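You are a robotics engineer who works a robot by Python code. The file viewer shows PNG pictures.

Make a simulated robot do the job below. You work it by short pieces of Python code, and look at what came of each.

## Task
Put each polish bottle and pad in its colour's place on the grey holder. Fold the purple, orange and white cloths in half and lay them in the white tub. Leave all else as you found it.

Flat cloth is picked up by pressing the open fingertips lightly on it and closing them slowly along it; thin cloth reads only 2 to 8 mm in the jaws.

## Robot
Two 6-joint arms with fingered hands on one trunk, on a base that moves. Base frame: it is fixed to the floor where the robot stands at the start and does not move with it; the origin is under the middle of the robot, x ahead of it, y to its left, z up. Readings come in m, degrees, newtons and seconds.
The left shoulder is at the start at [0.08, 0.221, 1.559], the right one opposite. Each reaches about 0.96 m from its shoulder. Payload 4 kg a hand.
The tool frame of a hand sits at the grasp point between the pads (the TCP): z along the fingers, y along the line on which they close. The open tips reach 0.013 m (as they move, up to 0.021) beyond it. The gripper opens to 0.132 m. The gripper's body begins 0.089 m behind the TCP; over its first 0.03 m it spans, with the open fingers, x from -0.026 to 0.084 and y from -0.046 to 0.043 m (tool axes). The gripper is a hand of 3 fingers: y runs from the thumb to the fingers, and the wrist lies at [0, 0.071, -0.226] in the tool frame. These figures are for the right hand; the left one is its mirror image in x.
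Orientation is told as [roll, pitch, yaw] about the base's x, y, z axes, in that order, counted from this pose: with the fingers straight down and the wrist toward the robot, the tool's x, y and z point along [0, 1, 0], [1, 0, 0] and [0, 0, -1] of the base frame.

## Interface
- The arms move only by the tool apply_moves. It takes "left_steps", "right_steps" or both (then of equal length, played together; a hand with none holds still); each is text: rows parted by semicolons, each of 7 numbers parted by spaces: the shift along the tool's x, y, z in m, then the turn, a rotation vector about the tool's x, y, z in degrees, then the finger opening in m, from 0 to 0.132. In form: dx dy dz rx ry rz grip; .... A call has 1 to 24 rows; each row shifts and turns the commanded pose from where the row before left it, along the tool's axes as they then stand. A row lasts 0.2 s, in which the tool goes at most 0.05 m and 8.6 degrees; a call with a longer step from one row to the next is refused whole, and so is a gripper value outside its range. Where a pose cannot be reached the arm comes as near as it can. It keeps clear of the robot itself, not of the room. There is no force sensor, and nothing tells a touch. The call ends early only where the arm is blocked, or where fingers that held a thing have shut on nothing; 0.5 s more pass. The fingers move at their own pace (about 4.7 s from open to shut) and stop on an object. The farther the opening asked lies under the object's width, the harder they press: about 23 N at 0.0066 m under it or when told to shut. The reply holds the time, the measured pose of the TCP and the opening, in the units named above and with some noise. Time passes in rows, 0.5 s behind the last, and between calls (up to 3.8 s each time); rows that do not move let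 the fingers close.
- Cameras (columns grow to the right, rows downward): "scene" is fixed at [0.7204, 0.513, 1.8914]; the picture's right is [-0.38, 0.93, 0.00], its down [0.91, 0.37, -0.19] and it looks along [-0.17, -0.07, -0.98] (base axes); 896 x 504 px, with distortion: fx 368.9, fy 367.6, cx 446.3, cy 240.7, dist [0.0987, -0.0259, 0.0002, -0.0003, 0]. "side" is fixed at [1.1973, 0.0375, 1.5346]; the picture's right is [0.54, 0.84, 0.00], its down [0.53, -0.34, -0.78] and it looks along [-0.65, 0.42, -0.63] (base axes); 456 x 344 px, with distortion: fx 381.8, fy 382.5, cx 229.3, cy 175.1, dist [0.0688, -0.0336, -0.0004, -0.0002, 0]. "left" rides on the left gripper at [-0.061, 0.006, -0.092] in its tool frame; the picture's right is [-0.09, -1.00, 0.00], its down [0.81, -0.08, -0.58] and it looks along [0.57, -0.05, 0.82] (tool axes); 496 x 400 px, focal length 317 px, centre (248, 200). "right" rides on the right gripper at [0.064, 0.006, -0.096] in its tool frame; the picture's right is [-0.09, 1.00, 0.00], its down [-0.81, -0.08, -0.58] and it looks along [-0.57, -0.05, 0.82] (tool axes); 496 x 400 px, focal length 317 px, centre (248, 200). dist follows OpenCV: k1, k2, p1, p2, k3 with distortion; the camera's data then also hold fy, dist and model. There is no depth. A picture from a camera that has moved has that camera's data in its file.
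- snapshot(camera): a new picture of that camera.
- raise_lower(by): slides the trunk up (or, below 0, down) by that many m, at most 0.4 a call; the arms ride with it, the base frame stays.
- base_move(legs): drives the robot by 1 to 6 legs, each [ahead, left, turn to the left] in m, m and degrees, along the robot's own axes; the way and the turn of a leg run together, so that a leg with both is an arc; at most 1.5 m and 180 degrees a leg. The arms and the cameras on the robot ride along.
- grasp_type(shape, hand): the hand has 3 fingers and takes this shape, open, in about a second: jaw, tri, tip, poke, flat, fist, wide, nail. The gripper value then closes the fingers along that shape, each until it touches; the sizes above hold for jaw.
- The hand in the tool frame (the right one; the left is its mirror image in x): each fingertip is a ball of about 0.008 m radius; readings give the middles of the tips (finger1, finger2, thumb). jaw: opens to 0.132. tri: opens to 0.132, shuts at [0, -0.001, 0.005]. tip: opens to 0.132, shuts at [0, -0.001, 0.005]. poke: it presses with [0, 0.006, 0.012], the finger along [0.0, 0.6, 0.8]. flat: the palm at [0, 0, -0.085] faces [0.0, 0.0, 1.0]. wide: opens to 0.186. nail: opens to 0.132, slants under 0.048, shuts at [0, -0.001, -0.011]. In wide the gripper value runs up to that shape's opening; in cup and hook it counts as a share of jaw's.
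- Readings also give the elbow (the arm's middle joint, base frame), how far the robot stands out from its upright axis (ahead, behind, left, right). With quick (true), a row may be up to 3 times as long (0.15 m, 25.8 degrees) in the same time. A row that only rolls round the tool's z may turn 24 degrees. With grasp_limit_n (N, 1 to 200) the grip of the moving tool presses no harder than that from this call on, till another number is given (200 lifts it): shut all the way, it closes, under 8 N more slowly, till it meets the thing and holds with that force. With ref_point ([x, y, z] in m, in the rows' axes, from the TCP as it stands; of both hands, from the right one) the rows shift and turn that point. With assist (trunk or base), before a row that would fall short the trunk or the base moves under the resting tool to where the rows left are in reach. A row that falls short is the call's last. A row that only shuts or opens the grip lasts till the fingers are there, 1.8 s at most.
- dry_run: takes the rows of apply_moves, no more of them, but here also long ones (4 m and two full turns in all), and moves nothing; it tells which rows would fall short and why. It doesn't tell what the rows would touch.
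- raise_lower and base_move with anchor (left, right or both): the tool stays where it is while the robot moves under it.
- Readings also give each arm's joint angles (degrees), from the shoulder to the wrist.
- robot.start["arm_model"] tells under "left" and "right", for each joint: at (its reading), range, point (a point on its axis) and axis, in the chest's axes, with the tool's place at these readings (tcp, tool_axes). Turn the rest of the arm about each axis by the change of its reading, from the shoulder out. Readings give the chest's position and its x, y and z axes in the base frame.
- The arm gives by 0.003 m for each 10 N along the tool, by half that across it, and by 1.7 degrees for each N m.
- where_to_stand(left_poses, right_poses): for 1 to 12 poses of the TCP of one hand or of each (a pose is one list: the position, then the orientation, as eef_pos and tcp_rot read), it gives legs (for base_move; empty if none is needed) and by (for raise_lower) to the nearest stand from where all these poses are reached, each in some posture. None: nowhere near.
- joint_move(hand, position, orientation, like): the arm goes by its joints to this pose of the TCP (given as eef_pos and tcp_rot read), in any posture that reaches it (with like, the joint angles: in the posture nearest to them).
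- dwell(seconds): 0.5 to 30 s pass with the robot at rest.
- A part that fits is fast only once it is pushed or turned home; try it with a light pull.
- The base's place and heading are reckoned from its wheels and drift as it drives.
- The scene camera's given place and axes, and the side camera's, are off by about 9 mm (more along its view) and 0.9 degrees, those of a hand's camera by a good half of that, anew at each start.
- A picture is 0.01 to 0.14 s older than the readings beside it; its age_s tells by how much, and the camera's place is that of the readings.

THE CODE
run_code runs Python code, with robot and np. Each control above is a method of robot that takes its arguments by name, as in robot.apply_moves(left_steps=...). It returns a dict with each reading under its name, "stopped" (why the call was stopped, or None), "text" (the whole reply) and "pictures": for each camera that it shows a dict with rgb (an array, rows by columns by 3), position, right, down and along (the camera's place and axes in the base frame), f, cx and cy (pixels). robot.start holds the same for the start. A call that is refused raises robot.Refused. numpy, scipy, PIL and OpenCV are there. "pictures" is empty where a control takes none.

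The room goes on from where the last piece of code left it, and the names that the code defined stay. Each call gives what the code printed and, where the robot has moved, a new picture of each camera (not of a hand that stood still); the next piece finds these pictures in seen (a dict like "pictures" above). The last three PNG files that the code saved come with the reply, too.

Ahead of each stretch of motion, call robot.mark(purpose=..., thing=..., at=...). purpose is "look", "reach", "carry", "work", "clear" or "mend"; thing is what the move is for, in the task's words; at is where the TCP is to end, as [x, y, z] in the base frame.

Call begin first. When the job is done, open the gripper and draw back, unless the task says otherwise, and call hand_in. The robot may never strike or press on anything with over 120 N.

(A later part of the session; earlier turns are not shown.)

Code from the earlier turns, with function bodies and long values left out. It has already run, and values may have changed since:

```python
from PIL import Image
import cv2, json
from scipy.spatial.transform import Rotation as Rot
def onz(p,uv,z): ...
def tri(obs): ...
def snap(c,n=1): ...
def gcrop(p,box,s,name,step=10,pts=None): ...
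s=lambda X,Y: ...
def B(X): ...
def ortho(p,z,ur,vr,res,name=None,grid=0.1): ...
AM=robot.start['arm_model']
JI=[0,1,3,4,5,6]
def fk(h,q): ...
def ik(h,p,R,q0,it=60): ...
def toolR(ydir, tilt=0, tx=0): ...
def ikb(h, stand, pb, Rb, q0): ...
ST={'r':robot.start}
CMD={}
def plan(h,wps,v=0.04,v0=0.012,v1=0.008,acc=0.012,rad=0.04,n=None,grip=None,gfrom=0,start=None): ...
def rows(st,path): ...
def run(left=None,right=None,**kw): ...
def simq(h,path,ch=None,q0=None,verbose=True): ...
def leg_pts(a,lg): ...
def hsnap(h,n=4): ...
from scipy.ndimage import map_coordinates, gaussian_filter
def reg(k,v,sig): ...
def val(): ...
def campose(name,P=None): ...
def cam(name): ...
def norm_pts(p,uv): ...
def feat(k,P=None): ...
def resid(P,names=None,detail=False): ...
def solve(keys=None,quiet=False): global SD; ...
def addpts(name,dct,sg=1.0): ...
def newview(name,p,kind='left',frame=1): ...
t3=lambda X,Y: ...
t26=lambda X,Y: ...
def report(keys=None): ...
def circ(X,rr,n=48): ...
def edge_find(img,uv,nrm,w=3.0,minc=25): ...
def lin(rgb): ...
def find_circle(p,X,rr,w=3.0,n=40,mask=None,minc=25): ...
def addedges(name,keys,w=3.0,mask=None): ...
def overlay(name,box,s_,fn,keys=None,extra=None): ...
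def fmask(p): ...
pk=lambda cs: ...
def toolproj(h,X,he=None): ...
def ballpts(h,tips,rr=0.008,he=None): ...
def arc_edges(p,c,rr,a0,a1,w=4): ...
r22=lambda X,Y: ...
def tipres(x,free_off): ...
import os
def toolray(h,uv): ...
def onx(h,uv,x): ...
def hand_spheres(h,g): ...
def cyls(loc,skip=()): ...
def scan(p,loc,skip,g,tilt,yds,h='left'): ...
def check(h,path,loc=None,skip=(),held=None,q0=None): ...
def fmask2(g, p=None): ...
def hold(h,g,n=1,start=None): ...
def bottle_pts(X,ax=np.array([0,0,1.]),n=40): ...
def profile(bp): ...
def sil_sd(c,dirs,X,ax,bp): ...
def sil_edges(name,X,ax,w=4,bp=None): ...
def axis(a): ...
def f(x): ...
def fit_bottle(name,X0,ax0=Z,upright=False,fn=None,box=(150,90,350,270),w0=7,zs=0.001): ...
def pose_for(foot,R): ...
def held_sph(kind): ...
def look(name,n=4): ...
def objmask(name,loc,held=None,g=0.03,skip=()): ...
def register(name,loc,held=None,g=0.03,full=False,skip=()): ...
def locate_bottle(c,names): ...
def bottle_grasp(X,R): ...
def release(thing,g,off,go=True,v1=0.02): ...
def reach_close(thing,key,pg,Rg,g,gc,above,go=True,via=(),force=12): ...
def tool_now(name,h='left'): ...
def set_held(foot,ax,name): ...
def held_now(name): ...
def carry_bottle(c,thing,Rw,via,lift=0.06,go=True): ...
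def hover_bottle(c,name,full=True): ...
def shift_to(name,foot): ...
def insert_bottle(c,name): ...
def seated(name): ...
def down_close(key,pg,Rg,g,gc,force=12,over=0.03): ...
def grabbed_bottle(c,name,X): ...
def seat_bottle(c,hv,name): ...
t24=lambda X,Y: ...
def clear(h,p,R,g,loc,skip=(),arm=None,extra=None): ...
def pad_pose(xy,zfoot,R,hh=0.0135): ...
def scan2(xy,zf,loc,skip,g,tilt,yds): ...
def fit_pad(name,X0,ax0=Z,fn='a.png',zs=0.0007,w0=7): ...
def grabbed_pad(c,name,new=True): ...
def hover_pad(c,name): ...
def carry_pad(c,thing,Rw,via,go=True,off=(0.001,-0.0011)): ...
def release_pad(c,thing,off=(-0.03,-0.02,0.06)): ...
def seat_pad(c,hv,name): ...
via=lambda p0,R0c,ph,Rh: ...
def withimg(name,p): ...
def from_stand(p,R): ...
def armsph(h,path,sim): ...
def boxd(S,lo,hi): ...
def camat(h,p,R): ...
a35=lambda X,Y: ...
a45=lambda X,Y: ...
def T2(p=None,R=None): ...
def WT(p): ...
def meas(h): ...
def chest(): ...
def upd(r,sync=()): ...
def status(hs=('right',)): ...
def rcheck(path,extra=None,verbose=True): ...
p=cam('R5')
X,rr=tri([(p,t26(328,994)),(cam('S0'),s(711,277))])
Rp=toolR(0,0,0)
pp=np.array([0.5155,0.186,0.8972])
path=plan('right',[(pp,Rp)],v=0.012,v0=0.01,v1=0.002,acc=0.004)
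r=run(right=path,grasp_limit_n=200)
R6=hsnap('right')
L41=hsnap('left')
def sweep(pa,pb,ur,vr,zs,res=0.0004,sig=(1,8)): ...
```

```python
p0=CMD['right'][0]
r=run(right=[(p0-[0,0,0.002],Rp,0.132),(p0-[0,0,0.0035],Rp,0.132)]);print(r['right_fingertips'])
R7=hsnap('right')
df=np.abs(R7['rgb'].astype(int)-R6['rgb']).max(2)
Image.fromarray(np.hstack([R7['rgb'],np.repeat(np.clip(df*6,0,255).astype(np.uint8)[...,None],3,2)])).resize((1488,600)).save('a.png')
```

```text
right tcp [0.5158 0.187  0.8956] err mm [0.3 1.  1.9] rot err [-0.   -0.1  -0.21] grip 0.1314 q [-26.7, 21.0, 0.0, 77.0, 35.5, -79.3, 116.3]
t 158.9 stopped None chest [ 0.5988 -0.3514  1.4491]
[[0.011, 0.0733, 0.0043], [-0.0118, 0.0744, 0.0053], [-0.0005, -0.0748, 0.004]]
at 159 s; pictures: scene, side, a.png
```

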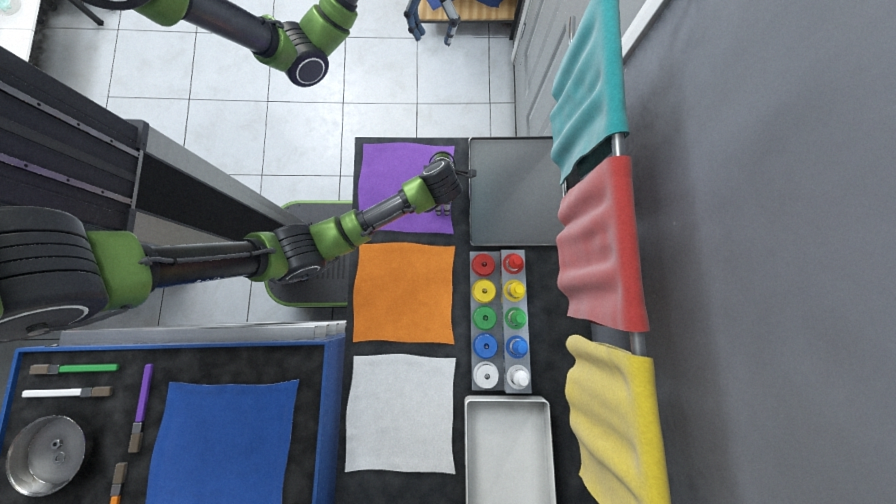

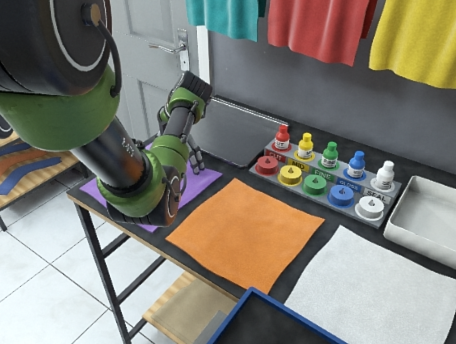

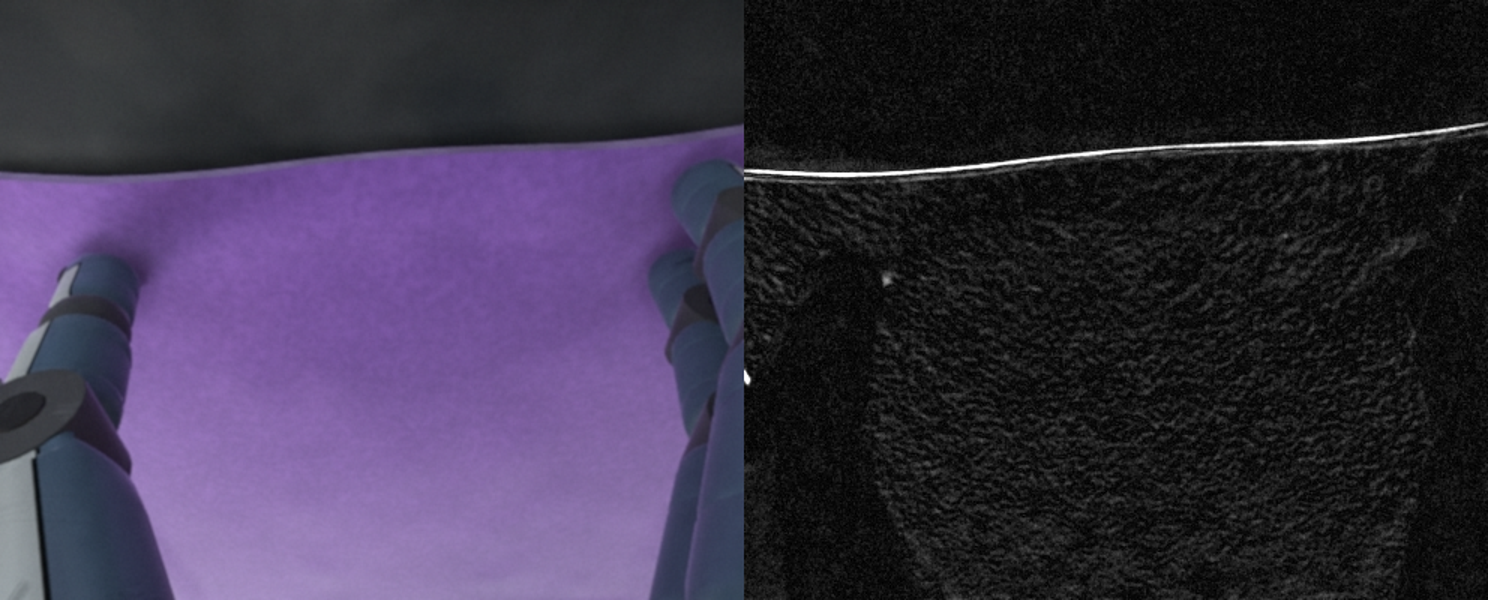

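```python
robot.mark(purpose='work',thing='purple cloth',at=WT([0.5155,0.186,0.8956]))
p0=CMD['right'][0]+[0,0,0.0006]
r=run(right=[(p0,Rp,g) for g in np.linspace(0.132,0.066,14)[1:]]);print(r['right_fingertips'])
R8=hsnap('right',2);L42=hsnap('left',2)
gcrop(R8,(0,0,496,400),2,'a.png',step=50);gcrop(L42,(130,100,420,350),4,'b.png',step=50)
```

```text
right tcp [0.5163 0.1868 0.8952] err mm [0.8 0.8 0.9] rot err [-0.   -0.2  -0.21] grip 0.0471 q [-26.7, 21.0, 0.0, 77.0, 35.4, -79.3, 116.3]
t 164.8 stopped None chest [ 0.5995 -0.3515  1.449 ]
[[0.012, 0.0297, 0.0035], [-0.0116, 0.0295, 0.004], [-0.0004, -0.0278, 0.0023]]
at 165 s; pictures: scene, right, side, a.png, b.png
```

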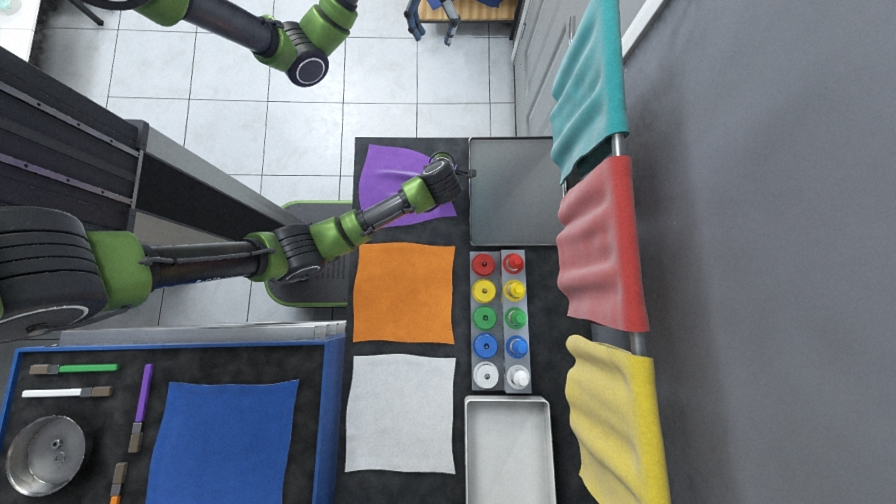

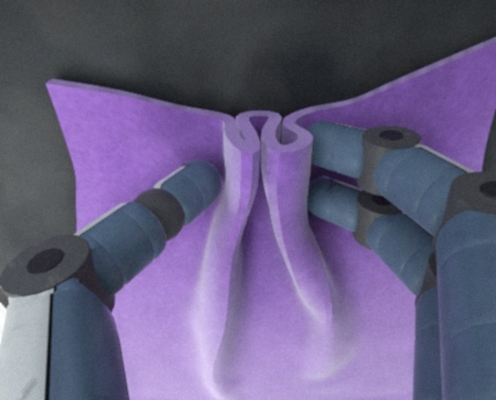

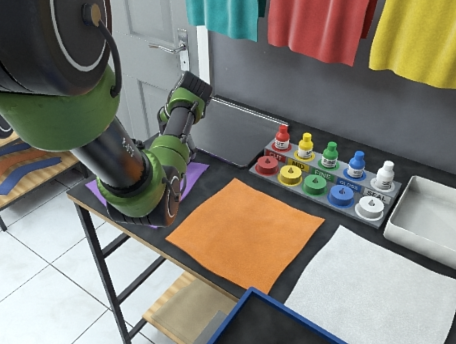

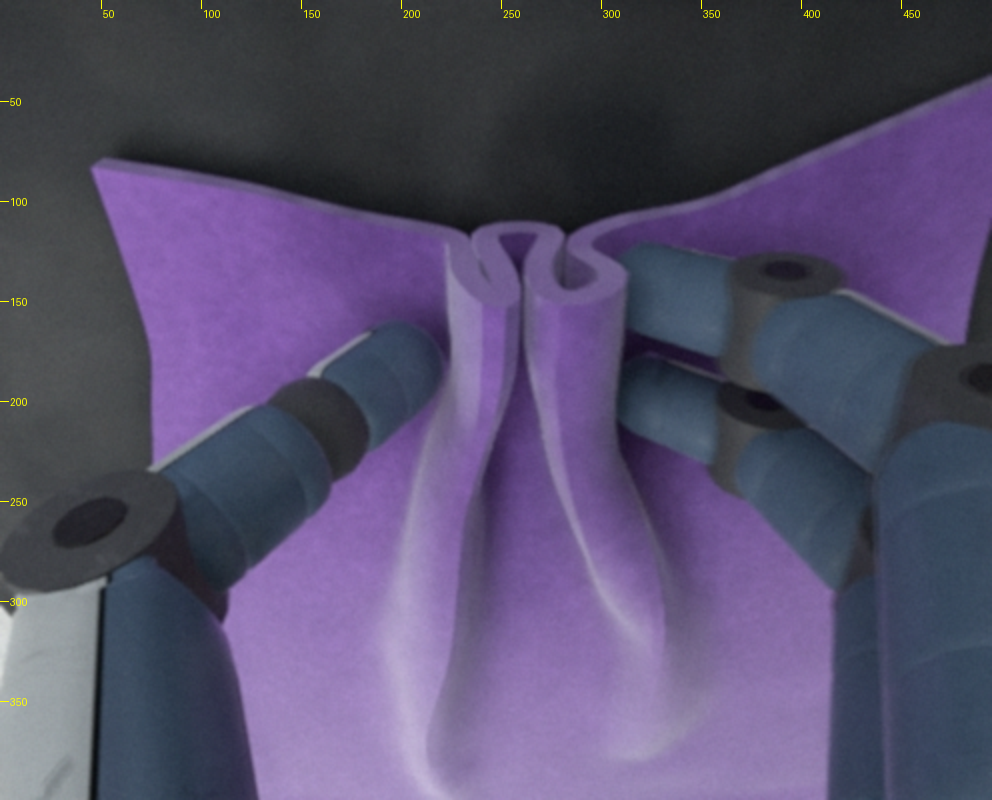

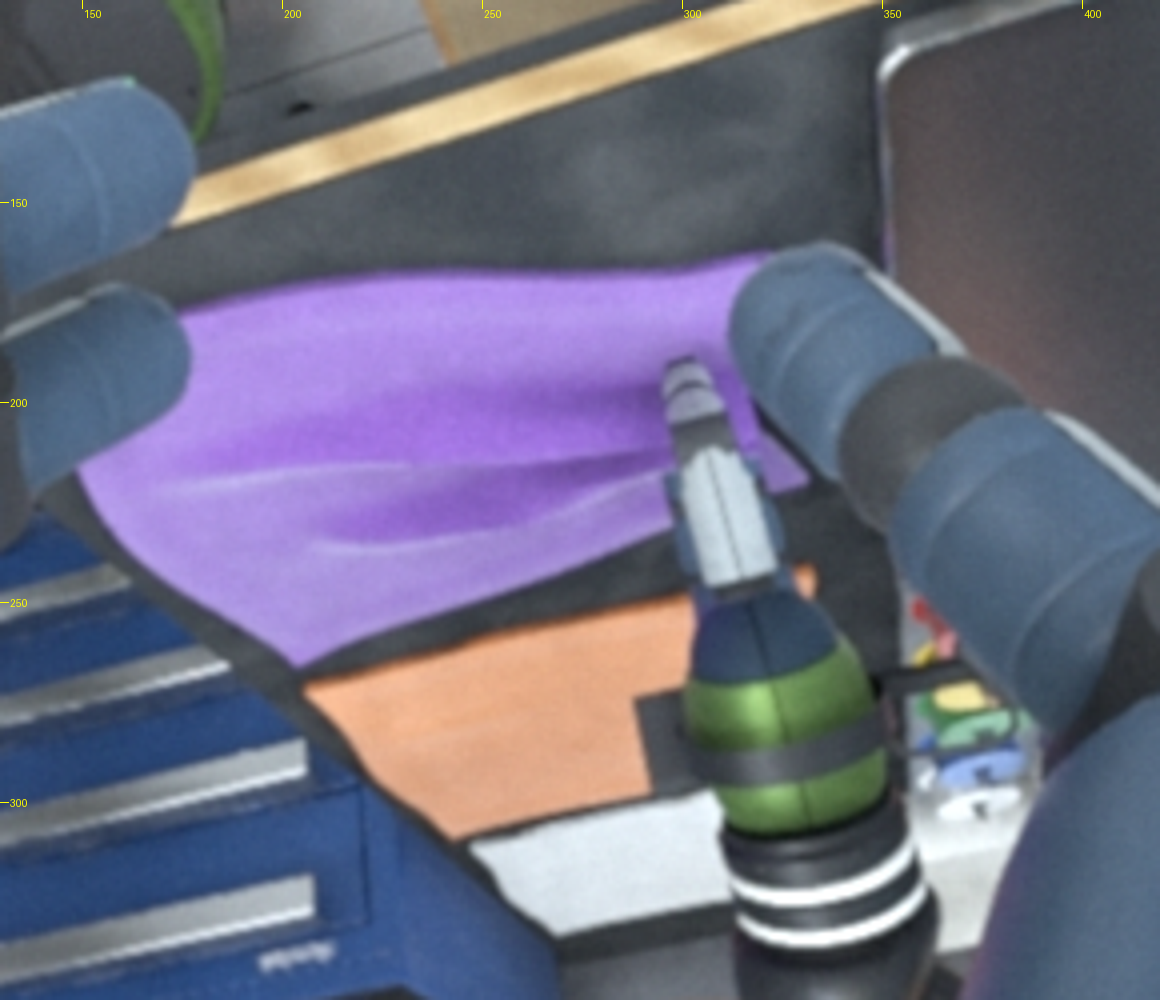

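```python
robot.mark(purpose='mend',thing='purple cloth',at=WT([0.5155,0.186,0.8956]))
p0=CMD['right'][0]
r=run(right=[(p0,Rp,0.10),(p0,Rp,0.132),(p0,Rp,0.132)]);print(r['right_fingertips'])
R9=hsnap('right',2);L43=hsnap('left',2)
gcrop(R9,(0,0,496,400),2,'a.png',step=50);gcrop(L43,(130,100,420,350),4,'b.png',step=50)
for cz in(1.55,1.585):
    st=(0.591+0.008,-0.359,90.4,cz);print('chest',cz)
    for h,p in[('left',(0.415,0.085)),('right',(0.612,0.085)),('left',(0.708,0.087)),('right',(0.908,0.087))]:
        o=[]
        for tx in(0,3,-3):
            R=toolR(90,0,tx);q,er,pts=ikb(h,st,(*p,0.895),R,[0,20,0,60,0,-110,0]);o.append((tx,q[JI].round().tolist(),round(er,4),pts[5].round(3).tolist()))
        print(h,p,o)
```

```text
right tcp [0.5155 0.1867 0.8953] err mm [0.  0.7 1. ] rot err [-0.   -0.1  -0.21] grip 0.1302 q [-26.7, 21.0, 0.0, 77.0, 35.4, -79.2, 116.3]
t 167.5 stopped None chest [ 0.5991 -0.3514  1.449 ]
[[0.0117, 0.0738, 0.0057], [-0.0115, 0.0737, 0.0049], [0.0002, -0.0748, 0.004]]
chest 1.55
left (0.415, 0.085) [(0, [-5.0, 9.0, 77.0, 4.0, -115.0, 6.0], np.float64(0.072), [0.415, 0.156, 1.125]), (3, [-5.0, 11.0, 74.0, 4.0, -115.0, 6.0], np.float64(0.0849), [0.415, 0.169, 1.122]), (-3, [-5.0, 7.0, 80.0, 4.0, -115.0, 6.0], np.float64(0.0579), [0.415, 0.144, 1.127])]
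right (0.612, 0.085) [(0, [-25.0, 16.0, 66.0, 19.0, -115.0, 29.0], np.float64(0.0234), [0.612, 0.156, 1.121]), (3, [-25.0, 19.0, 62.0, 20.0, -115.0, 29.0], np.float64(0.032), [0.612, 0.168, 1.117]), (-3, [-26.0, 14.0, 70.0, 18.0, -115.0, 30.0], np.float64(0.0135), [0.612, 0.144, 1.124])]
left (0.708, 0.087) [(0, [-38.0, 31.0, 43.0, 24.0, -106.0, 37.0], np.float64(0.0), [0.708, 0.158, 1.121]), (3, [-37.0, 35.0, 36.0, 25.0, -106.0, 36.0], np.float64(0.0), [0.708, 0.169, 1.117]), (-3, [-38.0, 29.0, 48.0, 23.0, -106.0, 39.0], np.float64(0.0), [0.708, 0.146, 1.124])]
right (0.908, 0.087) [(0, [12.0, 10.0, 75.0, -9.0, -115.0, -14.0], np.float64(0.0642), [0.908, 0.158, 1.124]), (3, [12.0, 12.0, 72.0, -10.0, -115.0, -14.0], np.float64(0.0763), [0.907, 0.171, 1.121]), (-3, [12.0, 8.0, 78.0, -9.0, -115.0, -14.0], np.float64(0.0508), [0.908, 0.146, 1.126])]
chest 1.585
left (0.415, 0.085) [(0, [-5.0, 11.0, 68.0, 4.0, -115.0, 6.0], np.float64(0.0249), [0.415, 0.156, 1.121]), (3, [-5.0, 13.0, 64.0, 4.0, -115.0, 5.0], np.float64(0.0353), [0.415, 0.168, 1.118]), (-3, [-6.0, 8.0, 72.0, 3.0, -115.0, 6.0], np.float64(0.0129), [0.415, 0.144, 1.124])]
right (0.612, 0.085) [(0, [-25.0, 18.0, 57.0, 18.0, -112.0, 27.0], np.float64(0.0), [0.612, 0.156, 1.121]), (3, [-25.0, 21.0, 52.0, 18.0, -113.0, 26.0], np.float64(0.0), [0.612, 0.167, 1.117]), (-3, [-26.0, 16.0, 61.0, 17.0, -111.0, 28.0], np.float64(0.0), [0.612, 0.144, 1.124])]
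left (0.708, 0.087) [(0, [-38.0, 38.0, 23.0, 23.0, -95.0, 32.0], np.float64(0.0), [0.708, 0.158, 1.121]), (3, [-37.0, 42.0, 16.0, 24.0, -94.0, 30.0], np.float64(0.0057), [0.705, 0.165, 1.121]), (-3, [-38.0, 33.0, 34.0, 22.0, -97.0, 35.0], np.float64(0.0), [0.708, 0.146, 1.124])]
right (0.908, 0.087) [(0, [12.0, 12.0, 67.0, -9.0, -115.0, -13.0], np.float64(0.0179), [0.908, 0.158, 1.121]), (3, [12.0, 14.0, 63.0, -9.0, -115.0, -13.0], np.float64(0.0277), [0.908, 0.17, 1.117]), (-3, [12.0, 9.0, 70.0, -8.0, -115.0, -13.0], np.float64(0.0065), [0.908, 0.146, 1.124])]
at 167 s; pictures: scene, right, side, a.png, b.png
```

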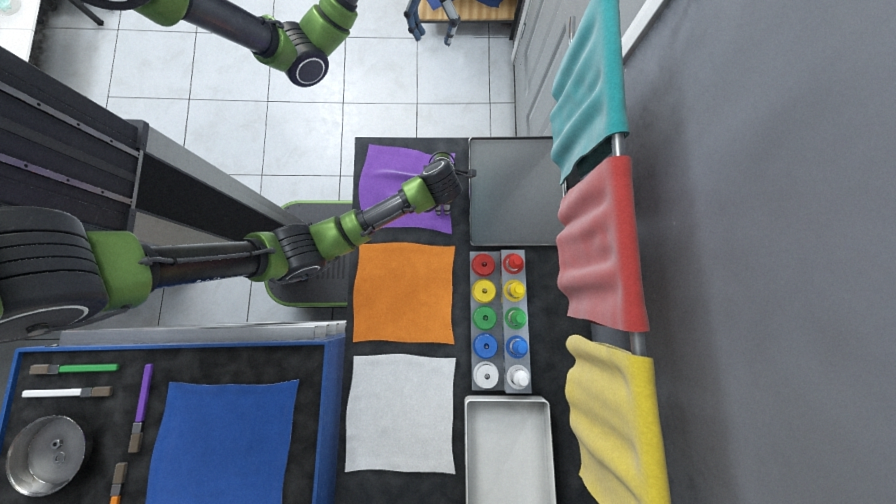

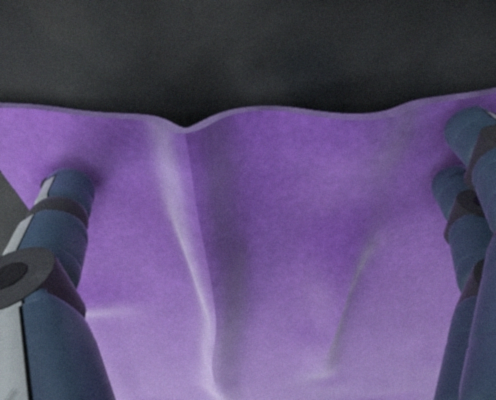

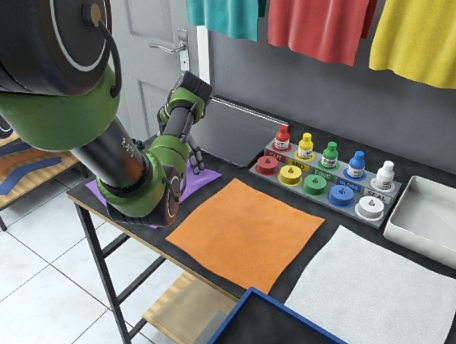

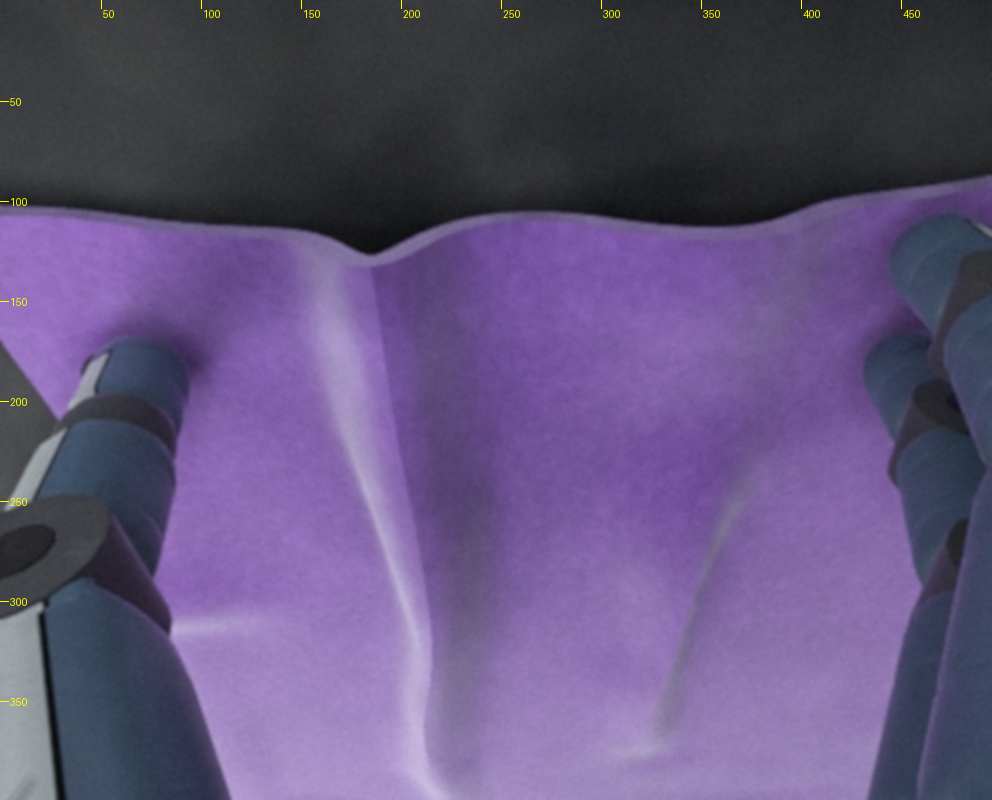

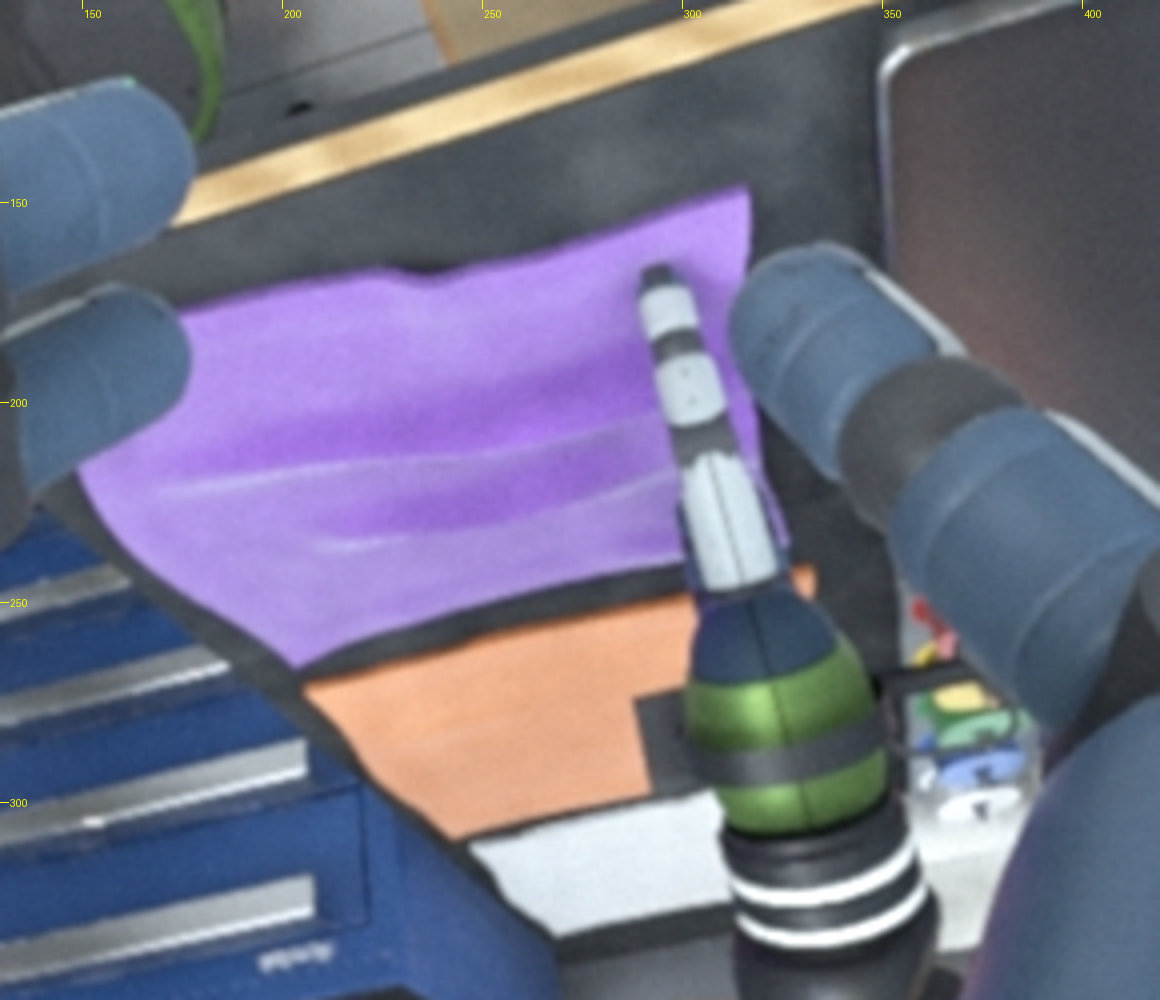

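```python
c,Rc=chest()
def ikc(h,cz,p,R,q0):
    cc=np.r_[c[:2],cz];q,er=ik(h,Rc.T@(np.array(p)-cc),Rc.T@R,q0);return q,er,fk(h,q)[2]@Rc.T+cc
for cz in(1.45,1.52,1.58):
    print('chest',cz)
    for h,p in[('left',(0.43,0.085)),('right',(0.612,0.085)),('left',(0.708,0.087)),('right',(0.908,0.087)),('left',(1.0,0.089)),('right',(1.2,0.089))]:
        o=[]
        for yd in([60,75,90,105,120,135,150,180,195,210,225,240,255] if h=='left' else [120,105,90,75,60,45,30,0,-30,-45,-60,-75,-90]):
            q,er,pts=ikc(h,cz,(*p,0.895),toolR(yd),[0,20,0,60,10,-90,abs(yd-90)])
            o.append('%d:%s'%(yd,'X' if er>1e-3 else '%d/%d/%d'%(q[3],q[5],q[6])))
        print(h,p,' '.join(o))
```

```text
chest 1.45
left (0.43, 0.085) 60:X 75:X 90:X 105:X 120:X 135:X 150:X 180:106/-102/96 195:109/-93/108 210:111/-83/120 225:114/-75/134 240:115/-68/151 255:116/-64/170
right (0.612, 0.085) 120:X 105:X 90:X 75:X 60:X 45:92/-114/79 30:96/-105/91 0:102/-87/114 -30:107/-71/143 -45:108/-66/160 -60:X -75:X -90:X
left (0.708, 0.087) 60:X 75:X 90:X 105:X 120:75/-111/74 135:79/-103/87 150:84/-95/99 180:91/-78/125 195:93/-70/140 210:95/-65/157 225:X 240:X 255:X
right (0.908, 0.087) 120:X 105:X 90:X 75:X 60:X 45:X 30:X 0:X -30:107/-97/103 -45:109/-87/115 -60:112/-78/128 -75:114/-70/144 -90:115/-65/162
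left (1.0, 0.089) 60:X 75:X 90:X 105:X 120:X 135:X 150:X 180:X 195:X 210:X 225:X 240:X 255:X
right (1.2, 0.089) 120:67/-106/-76 105:62/-113/-63 90:X 75:X 60:X 45:X 30:X 0:X -30:66/-107/74 -45:71/-100/86 -60:76/-91/99 -75:80/-83/112 -90:84/-75/126
chest 1.52
left (0.43, 0.085) 60:X 75:X 90:X 105:X 120:X 135:X 150:89/-111/66 180:95/-93/89 195:98/-84/100 210:100/-74/113 225:102/-64/128 240:104/-57/147 255:104/-52/169
right (0.612, 0.085) 120:X 105:X 90:X 75:X 60:77/-112/59 45:81/-105/71 30:84/-96/83 0:91/-78/107 -30:96/-60/138 -45:97/-54/157 -60:X -75:X -90:X
left (0.708, 0.087) 60:X 75:X 90:52/-113/40 105:57/-108/53 120:61/-101/66 135:66/-94/79 150:71/-85/91 180:79/-68/118 195:82/-60/134 210:84/-54/153 225:X 240:X 255:X
right (0.908, 0.087) 120:X 105:X 90:X 75:X 60:X 45:X 30:X 0:89/-106/72 -30:95/-88/95 -45:98/-78/108 -60:100/-68/122 -75:102/-60/138 -90:103/-54/159
left (1.0, 0.089) 60:X 75:X 90:X 105:X 120:X 135:X 150:X 180:X 195:X 210:X 225:X 240:X 255:X
right (1.2, 0.089) 120:52/-96/-68 105:45/-101/-54 90:38/-105/-41 75:31/-107/-27 60:25/-108/-14 45:21/-107/0 30:24/-108/11 0:37/-106/39 -30:50/-97/66 -45:57/-90/78 -60:63/-82/91 -75:68/-73/104 -90:72/-65/119
chest 1.58
left (0.43, 0.085) 60:X 75:X 90:X 105:X 120:71/-114/35 135:74/-109/47 150:77/-102/59 180:83/-86/82 195:86/-76/94 210:89/-66/107 225:91/-56/122 240:92/-47/142 255:93/-42/167
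right (0.612, 0.085) 120:X 105:56/-114/13 90:58/-112/27 75:60/-108/40 60:64/-103/52 45:68/-96/64 30:72/-88/76 0:79/-70/100 -30:84/-51/132 -45:85/-44/154 -60:X -75:X -90:X
left (0.708, 0.087) 60:X 75:13/-94/19 90:28/-97/33 105:37/-95/46 120:44/-91/59 135:51/-84/71 150:57/-77/83 180:66/-59/111 195:69/-50/128 210:71/-43/149 225:X 240:X 255:X
right (0.908, 0.087) 120:71/-112/-39 105:X 90:X 75:X 60:X 45:X 30:71/-111/42 0:77/-98/66 -30:84/-80/89 -45:87/-70/101 -60:89/-60/115 -75:91/-51/133 -90:92/-44/156
left (1.0, 0.089) 60:X 75:X 90:X 105:X 120:X 135:X 150:X 180:X 195:X 210:X 225:X 240:X 255:X
right (1.2, 0.089) 120:27/-82/-57 105:X 90:X 75:X 60:X 45:X 30:X 0:X -30:24/-82/55 -45:37/-79/69 -60:46/-72/82 -75:52/-64/96 -90:57/-55/111
at 167 s; pictures: none, as the robot has not moved
```

```python
robot.mark(purpose='reach',thing='purple cloth',at=WT([0.5155,0.186,1.01]))
r=robot.raise_lower(by=0.118);upd(r,('left','right'));status(('left','right'))
S4=snap('scene',4);R10=hsnap('right');newview('R10',R10,'right',2);L44=hsnap('left');newview('L44',L44,'left',2)
ims=[ortho(p_,0.885,(0.34,0.70),(-0.09,0.27),0.0007,'t%d.png'%i,0.05) for i,p_ in enumerate((withimg('S0',S4),cam('R10'),cam('L44')))]
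Image.fromarray(np.hstack([np.array(Image.open('t%d.png'%i)) for i in range(3)])).save('a.png')
for i in range(3): os.remove('t%d.png'%i)
```

```text
left tcp [0.2038 0.1647 1.2021] err mm [0. 0. 0.] rot err [0. 0. 0.] grip 0.0558 q [36.2, 20.0, 0.0, 107.7, 50.6, -103.0, 149.7]
right tcp [0.5154 0.187  1.0112] err mm [0. 0. 0.] rot err [0. 0. 0.] grip 0.1318 q [-26.7, 20.9, 0.0, 76.7, 35.6, -79.0, 116.1]
t 169.4 stopped None chest [ 0.5989 -0.3511  1.5669]
at 169 s; pictures: scene, right, left, side, a.png
```

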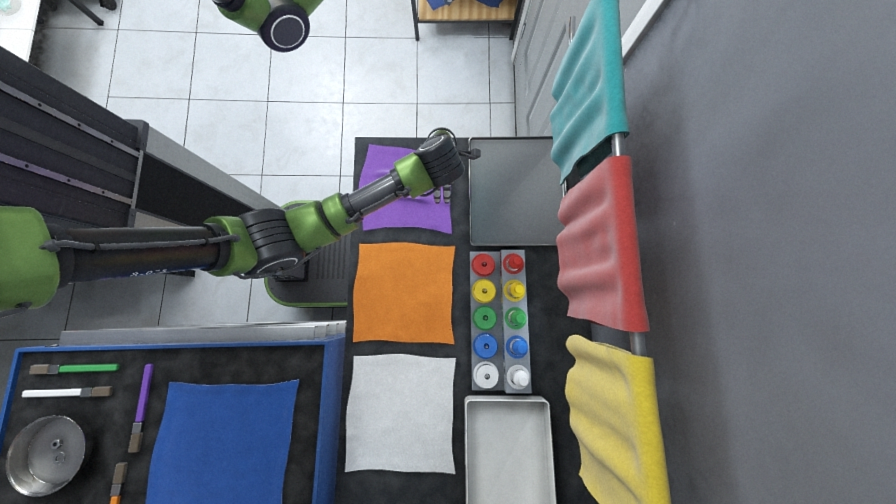

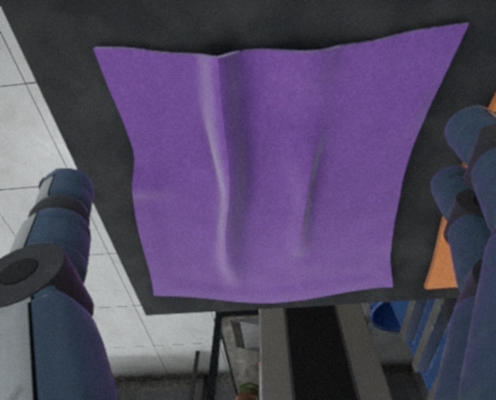

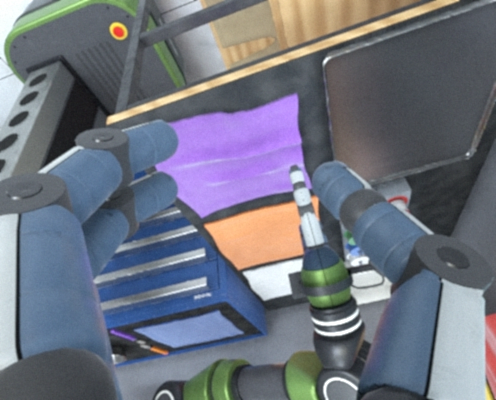

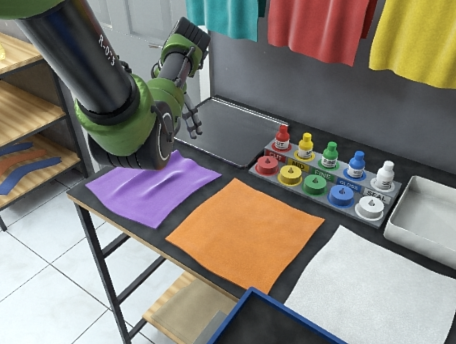

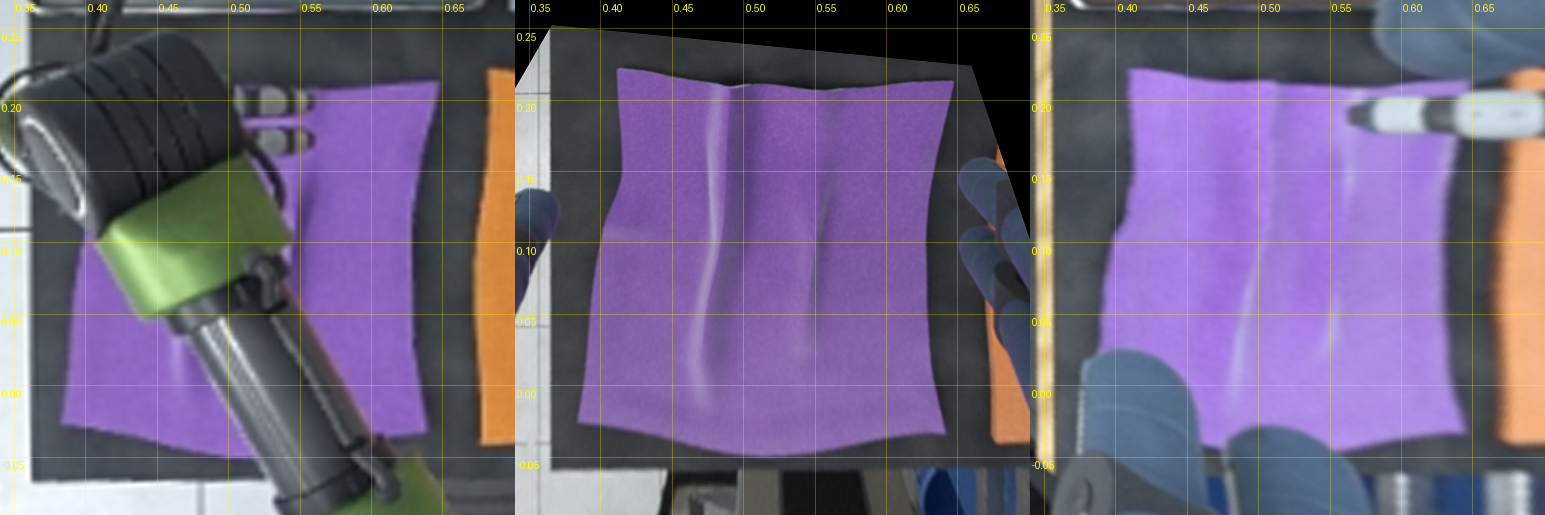

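```python
S5=snap('scene',4);D6=snap('side',4);L45=hsnap('left',3)
ortho(withimg('S0',S5),0.886,(0.3,1.42),(-0.15,0.58),0.001,'a.png')
Image.fromarray(D6['rgb']).resize((912,688),Image.BICUBIC).save('b.png')
Image.fromarray(L45['rgb']).resize((992,800),Image.BICUBIC).save('c.png')
print(json.dumps(AM['left'])[:1500])
print(CMD, chest())
```

```text
{"at": [-0.01, 36.66, 0.0, 56.67, -0.01, -104.53, 0.04], "range": [[-107.0, 107.0], [-66.0, 124.0], [0.0, 0.0], [2.0, 147.0], [-164.0, 164.0], [-115.0, 115.0], [-172.0, 172.0]], "point": [[0.074, 0.2196, 0.1042], [0.0744, 0.2197, 0.0006], [0.1419, 0.2198, -0.0894], [0.3297, 0.2199, -0.2767], [0.4413, 0.2199, -0.3078], [0.6734, 0.2198, -0.2935], [0.6601, 0.2199, -0.3622]], "axis": [[-0.0036, -0.0007, 1.0], [-0.0002, -1.0, -0.0007], [0.0, 0.0, 0.0], [-0.0002, -1.0, -0.0007], [-0.9981, 0.0002, -0.0616], [-0.0002, -1.0, -0.0008], [0.1907, -0.0009, 0.9816]], "slides": [false, false, false, false, false, false, false], "tcp": [0.721, 0.22, -0.5251], "tool_axes": [[-0.0005, 1.0, 0.001], [0.8746, 0.0, 0.4849], [0.4849, 0.0011, -0.8746]]}
{'left': [array([0.2038, 0.1647, 1.2021]), array([[ 0.8705, -0.372 ,  0.3223],
       [-0.4008, -0.9158,  0.0254],
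       [ 0.2857, -0.1513, -0.9463]]), 0.056], 'right': [array([0.5154, 0.187 , 1.0112]), array([[ 0.0036,  1.    ,  0.0017],
       [ 1.    , -0.0036, -0.    ],
       [ 0.    ,  0.0017, -1.    ]]), 0.132]} (array([ 0.5989, -0.3511,  1.5669]), array([[-0.0064, -1.    , -0.0012],
       [ 1.    , -0.0064,  0.0022],
       [-0.0022, -0.0012,  1.    ]]))
at 169 s; pictures: a.png, b.png, c.png
```

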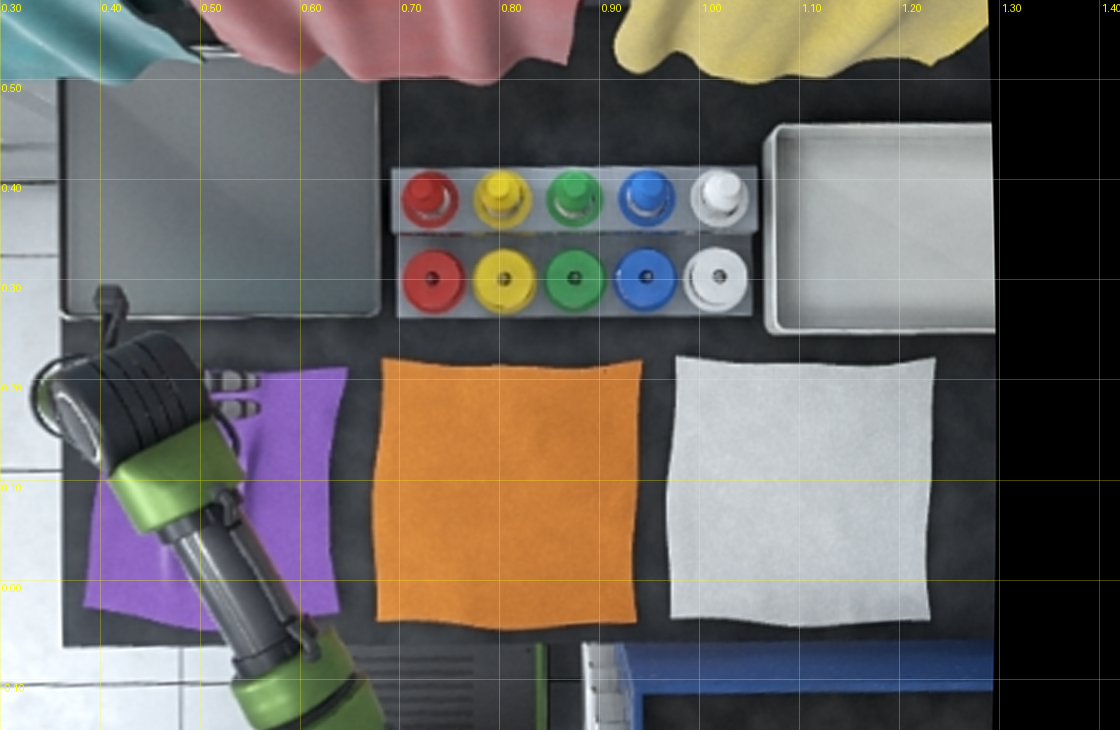

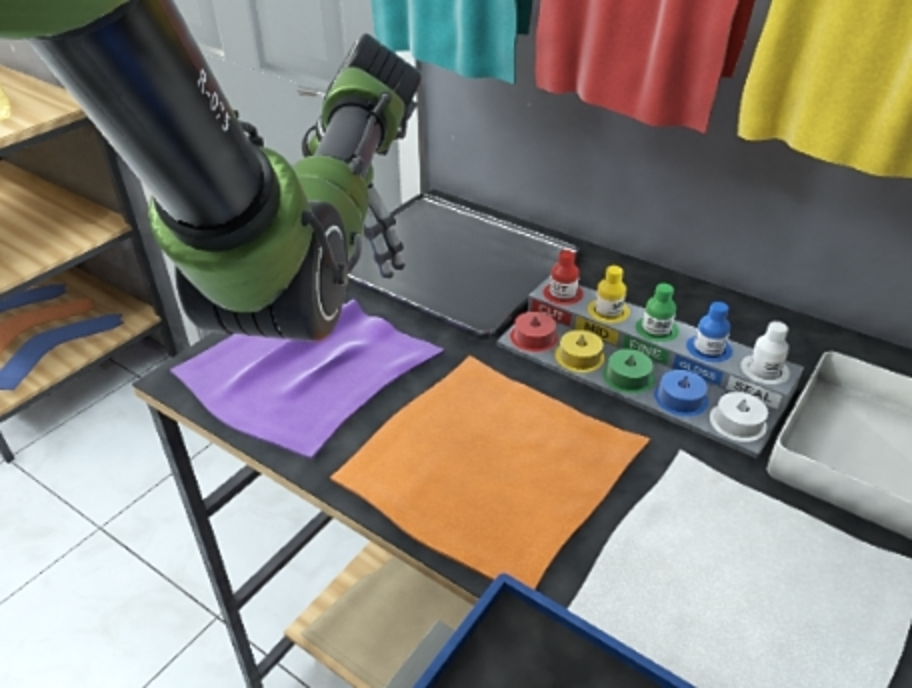

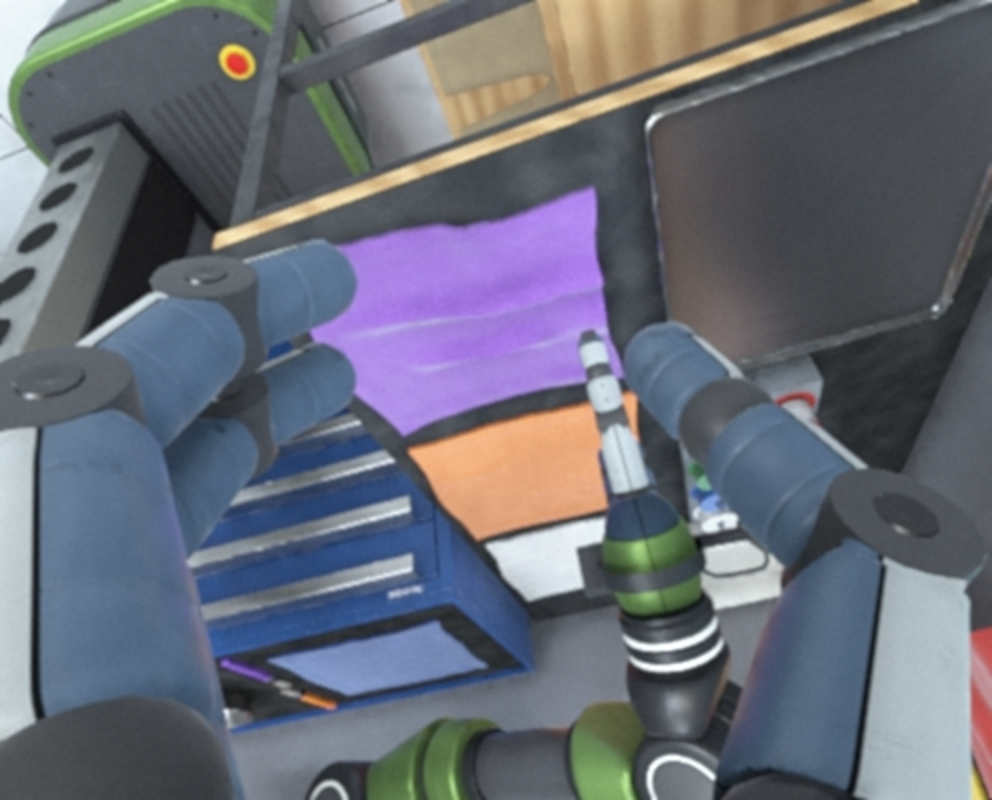

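```python
def Ru(a): return Rot.from_euler('x',a,degrees=True).as_matrix()
def pair_clear(pl,pr,sl,sr):
    A=armsph('left',pl,sl);Bq=armsph('right',pr,sr)
    d=np.linalg.norm(A[:,:,None,:3]-Bq[:,None,:,:3],axis=-1)-A[:,:,None,3]-Bq[:,None,:,3]
    m=d.reshape(len(d),-1).min(1);return round(m.min()*1000,1),int(m.argmin())
ql=ST['r']['left_joint angles'];qr=ST['r']['right_joint angles']
for yl in (240,250,260,270):
    q=ql
    o=[]
    for p,a in (((0.42,0.10,0.896),0),((0.41,0.17,1.04),15),((0.41,0.02,0.90),30)):
        q,er,_=ikc('left',1.567,p,Ru(a)@toolR(yl),q);o.append((q[JI].round(),round(er,4)))
    print(yl,o)
for yr in (60,75,90):
  for a0 in (0,10):
    q=qr;o=[]
    for p,a in (((0.606,0.09,0.895),a0),((0.626,0.17,1.04),25),((0.626,0.02,0.90),30)):
        q,er,_=ikc('right',1.567,p,Ru(a)@toolR(yr),q);o.append((q[JI].round(),round(er,4)))
    print(yr,a0,o)
for yr in (-45,-60,-75):
    q=qr;o=[]
    for p,a in (((0.606,0.09,0.895),0),((0.626,0.17,1.04),15),((0.626,0.02,0.90),30)):
        q,er,_=ikc('right',1.567,p,Ru(a)@toolR(yr),q);o.append((q[JI].round(),round(er,4)))
    print(yr,o)
```

```text
240 [(array([ -1.,  -9.,  94.,  24., -51., 142.]), np.float64(0.0)), (array([  0.,  -7., 112.,  23., -56., 142.]), np.float64(0.0)), (array([  2., -32., 100.,  85., -21.,  71.]), np.float64(0.0))]
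250 [(array([ -3., -10.,  94.,  15., -47., 157.]), np.float64(0.0)), (array([ -2.,  -8., 113.,  15., -52., 156.]), np.float64(0.0)), (array([ -3., -33., 100.,  99., -10.,  66.]), np.float64(0.0))]
260 [(array([ -6., -10.,  95.,   4., -45., 172.]), np.float64(0.0076)), (array([ -4.,  -8., 113.,   5., -50., 171.]), np.float64(0.0)), (array([ -9., -33.,  99.,  27.,   4., 149.]), np.float64(0.0))]
270 [(array([ -8.,  -9.,  95.,  -7., -46., 172.]), np.float64(0.1016)), (array([ -6.,  -8., 113.,  -6., -50., 172.]), np.float64(0.0816)), (array([-42., -27., 106., -72., -40., 172.]), np.float64(0.5036))]
60 0 [(array([ -22.,   15.,   66.,   32., -105.,   54.]), np.float64(0.0)), (array([ -21.,    9.,   98.,   23., -109.,   54.]), np.float64(0.0)), (array([-34., -14.,  99.,  19., -80.,  56.]), np.float64(0.0))]
60 10 [(array([-25.,   8.,  76.,  28., -99.,  54.]), np.float64(0.0)), (array([ -21.,    9.,   98.,   23., -109.,   54.]), np.float64(0.0)), (array([-34., -14.,  99.,  19., -80.,  56.]), np.float64(0.0))]
75 0 [(array([ -24.,   17.,   62.,   26., -110.,   42.]), np.float64(0.0)), (array([ -23.,   11.,   96.,   16., -115.,   42.]), np.float64(0.0047)), (array([-36., -12.,  98.,  13., -87.,  48.]), np.float64(0.0))]
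75 10 [(array([ -26.,   10.,   73.,   22., -105.,   42.]), np.float64(0.0)), (array([ -23.,   11.,   96.,   16., -115.,   42.]), np.float64(0.0047)), (array([-36., -12.,  98.,  13., -87.,  48.]), np.float64(0.0))]
90 0 [(array([ -26.,   19.,   60.,   18., -114.,   28.]), np.float64(0.0)), (array([ -25.,   13.,   95.,    7., -115.,   28.]), np.float64(0.0379)), (array([-38., -10.,  96.,   6., -94.,  39.]), np.float64(0.0))]
90 10 [(array([ -28.,   12.,   71.,   15., -109.,   30.]), np.float64(0.0)), (array([ -25.,   13.,   95.,    7., -115.,   28.]), np.float64(0.0379)), (array([-38., -10.,  96.,   6., -94.,  39.]), np.float64(0.0))]
-45 [(array([-27.,  -3.,  87.,  15., -47., 156.]), np.float64(0.0)), (array([-23.,  -1., 107.,  12., -55., 152.]), np.float64(0.0)), (array([-51., -22.,  99., -54., -22., 172.]), np.float64(0.2516))]
-60 [(array([-30.,  -3.,  88.,  -0., -45., 172.]), np.float64(0.0476)), (array([-26.,  -2., 107.,  -2., -51., 172.]), np.float64(0.0089)), (array([-61., -17.,  96., -68., -41., 172.]), np.float64(0.3989))]
-75 [(array([-33.,  -1.,  87., -16., -49., 172.]), np.float64(0.1812)), (array([-29.,  -1., 106., -17., -53., 172.]), np.float64(0.1313)), (array([-65., -12.,  93., -71., -54., 172.]), np.float64(0.4733))]
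at 169 s; pictures: none, as the robot has not moved
```

```python
print({k:v for k,v in ST['r'].items() if 'tip' in k.lower()})
RLp=toolR(248);RRp=toolR(80)
pLp=np.array([0.421,0.099,0.8955]);pRp=np.array([0.606,0.090,0.8943])
aL=plan('left',[(pLp+[-0.01,0,0.07],RLp),(pLp,RLp)],v=0.035,v1=0.004,acc=0.008,grip=0.036,n=22)
aR=plan('right',[(pRp+[0,0,0.06],RRp),(pRp,RRp)],v=0.04,v1=0.004,acc=0.012,grip=0.036,n=22)
rows(CMD['left'],aL);rows(CMD['right'],aR)
sl=simq('left',aL);sr,_=rcheck(aR);print(pair_clear(aL,aR,sl,sr))
def foldpaths(pL,RL,pR,RR,stL,stR,vtop,vend,tl,tr,H=0.142,ztab=(0.8968,0.8956)):
    o=[]
    for p,R,du,t,zt in((pL,RL,stL,tl,ztab[0]),(pR,RR,stR,tr,ztab[1])):
        top=np.array([p[0]+du,vtop,zt+H]);Rt_=Ru(t[0])@R
        up=plan(None,[(np.array([p[0]+du*0.6,p[1]+(vtop-p[1])*0.25,zt+H*0.45]),Ru(t[0]*0.5)@R),(top,Rt_)],v=0.02,v0=0.006,v1=0.008,acc=0.004,n=11,start=[p,R,0.0])
        dn=plan(None,[(np.array([top[0],vtop-0.035,zt+H-0.022]),Rt_),(np.array([top[0],vtop-0.10,zt+0.062]),Ru((t[0]+t[1])/2)@R),(np.array([top[0],vend,zt+0.009]),Ru(t[1])@R)],v=0.018,v0=0.006,v1=0.008,acc=0.004,n=15,start=up[-1])
        o.append((up,dn))
    return o
(uL,dL),(uR,dR)=foldpaths(pLp,RLp,pRp,RRp,-0.012,0.012,0.15,0.0,(5,10),(27,20))
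sl2=simq('left',uL+dL,q0=sl[0][-1]);sr2=simq('right',uR+dR,q0=sr[0][-1]);print(pair_clear(uL+dL,uR+dR,sl2,sr2))
print(sl2[0][::3][:,JI].round());print(sr2[0][::3][:,JI].round())
```

```text
{'left_fingertips': [[-0.0126, 0.0362, 0.0045], [0.0114, 0.0364, 0.0051], [0.0005, -0.037, 0.0042]], 'right_fingertips': [[0.012, 0.074, 0.0043], [-0.0115, 0.0737, 0.0049], [0.0002, -0.0748, 0.004]]}
left rows 22 max err 0.0000 qmin [  -3.  -11.   94.   16. -102.  145.] qmax [ 36.  20. 114.  50. -47. 155.] max dq 4.1 end [ -3. -10.  94.  17. -47. 154.]
right rows 22 max err 0.0400 qmin [ -26.   16.   61.   23. -115.   37.] qmax [-24.  22.  75.  40. -79. 114.] max dq 5.1 end [ -25.   18.   61.   23. -112.   37.]
   {'table': (np.float64(-3.1), 21)}
(np.float64(60.2), 21)
left rows 26 max err 0.0000 qmin [ -3. -30.  95.  15. -65. 143.] qmax [ -1.  -5. 115.  25. -33. 157.] max dq 3.4 end [ -2. -30. 108.  25. -33. 143.]
right rows 26 max err 0.0048 qmin [ -36.   -8.   64.   13. -115.   38.] qmax [ -25.   17.  102.   23. -100.   46.] max dq 6.3 end [ -36.   -8.   96.   17. -100.   46.]
(np.float64(61.5), 0)
[[ -3. -10.  95.  16. -48. 154.]
 [ -2. -10. 102.  16. -53. 155.]
 [ -1.  -8. 109.  15. -61. 156.]
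 [ -1.  -5. 112.  15. -65. 157.]
 [ -1.  -7. 113.  15. -64. 157.]
 [ -1. -14. 115.  16. -59. 155.]
 [ -1. -21. 114.  18. -50. 152.]
 [ -1. -26. 111.  21. -40. 147.]
 [ -2. -29. 109.  24. -34. 143.]]
[[ -25.   17.   64.   23. -112.   38.]
 [ -25.   11.   80.   20. -114.   40.]
 [ -26.    8.   93.   16. -115.   40.]
 [ -26.    8.   99.   13. -115.   40.]
 [ -27.    7.  100.   13. -115.   40.]
 [ -29.    1.  102.   13. -112.   42.]
 [ -31.   -3.  101.   14. -108.   43.]
 [ -34.   -6.   99.   16. -103.   45.]
 [ -35.   -8.   96.   17. -100.   46.]]
at 169 s; pictures: none, as the robot has not moved
```

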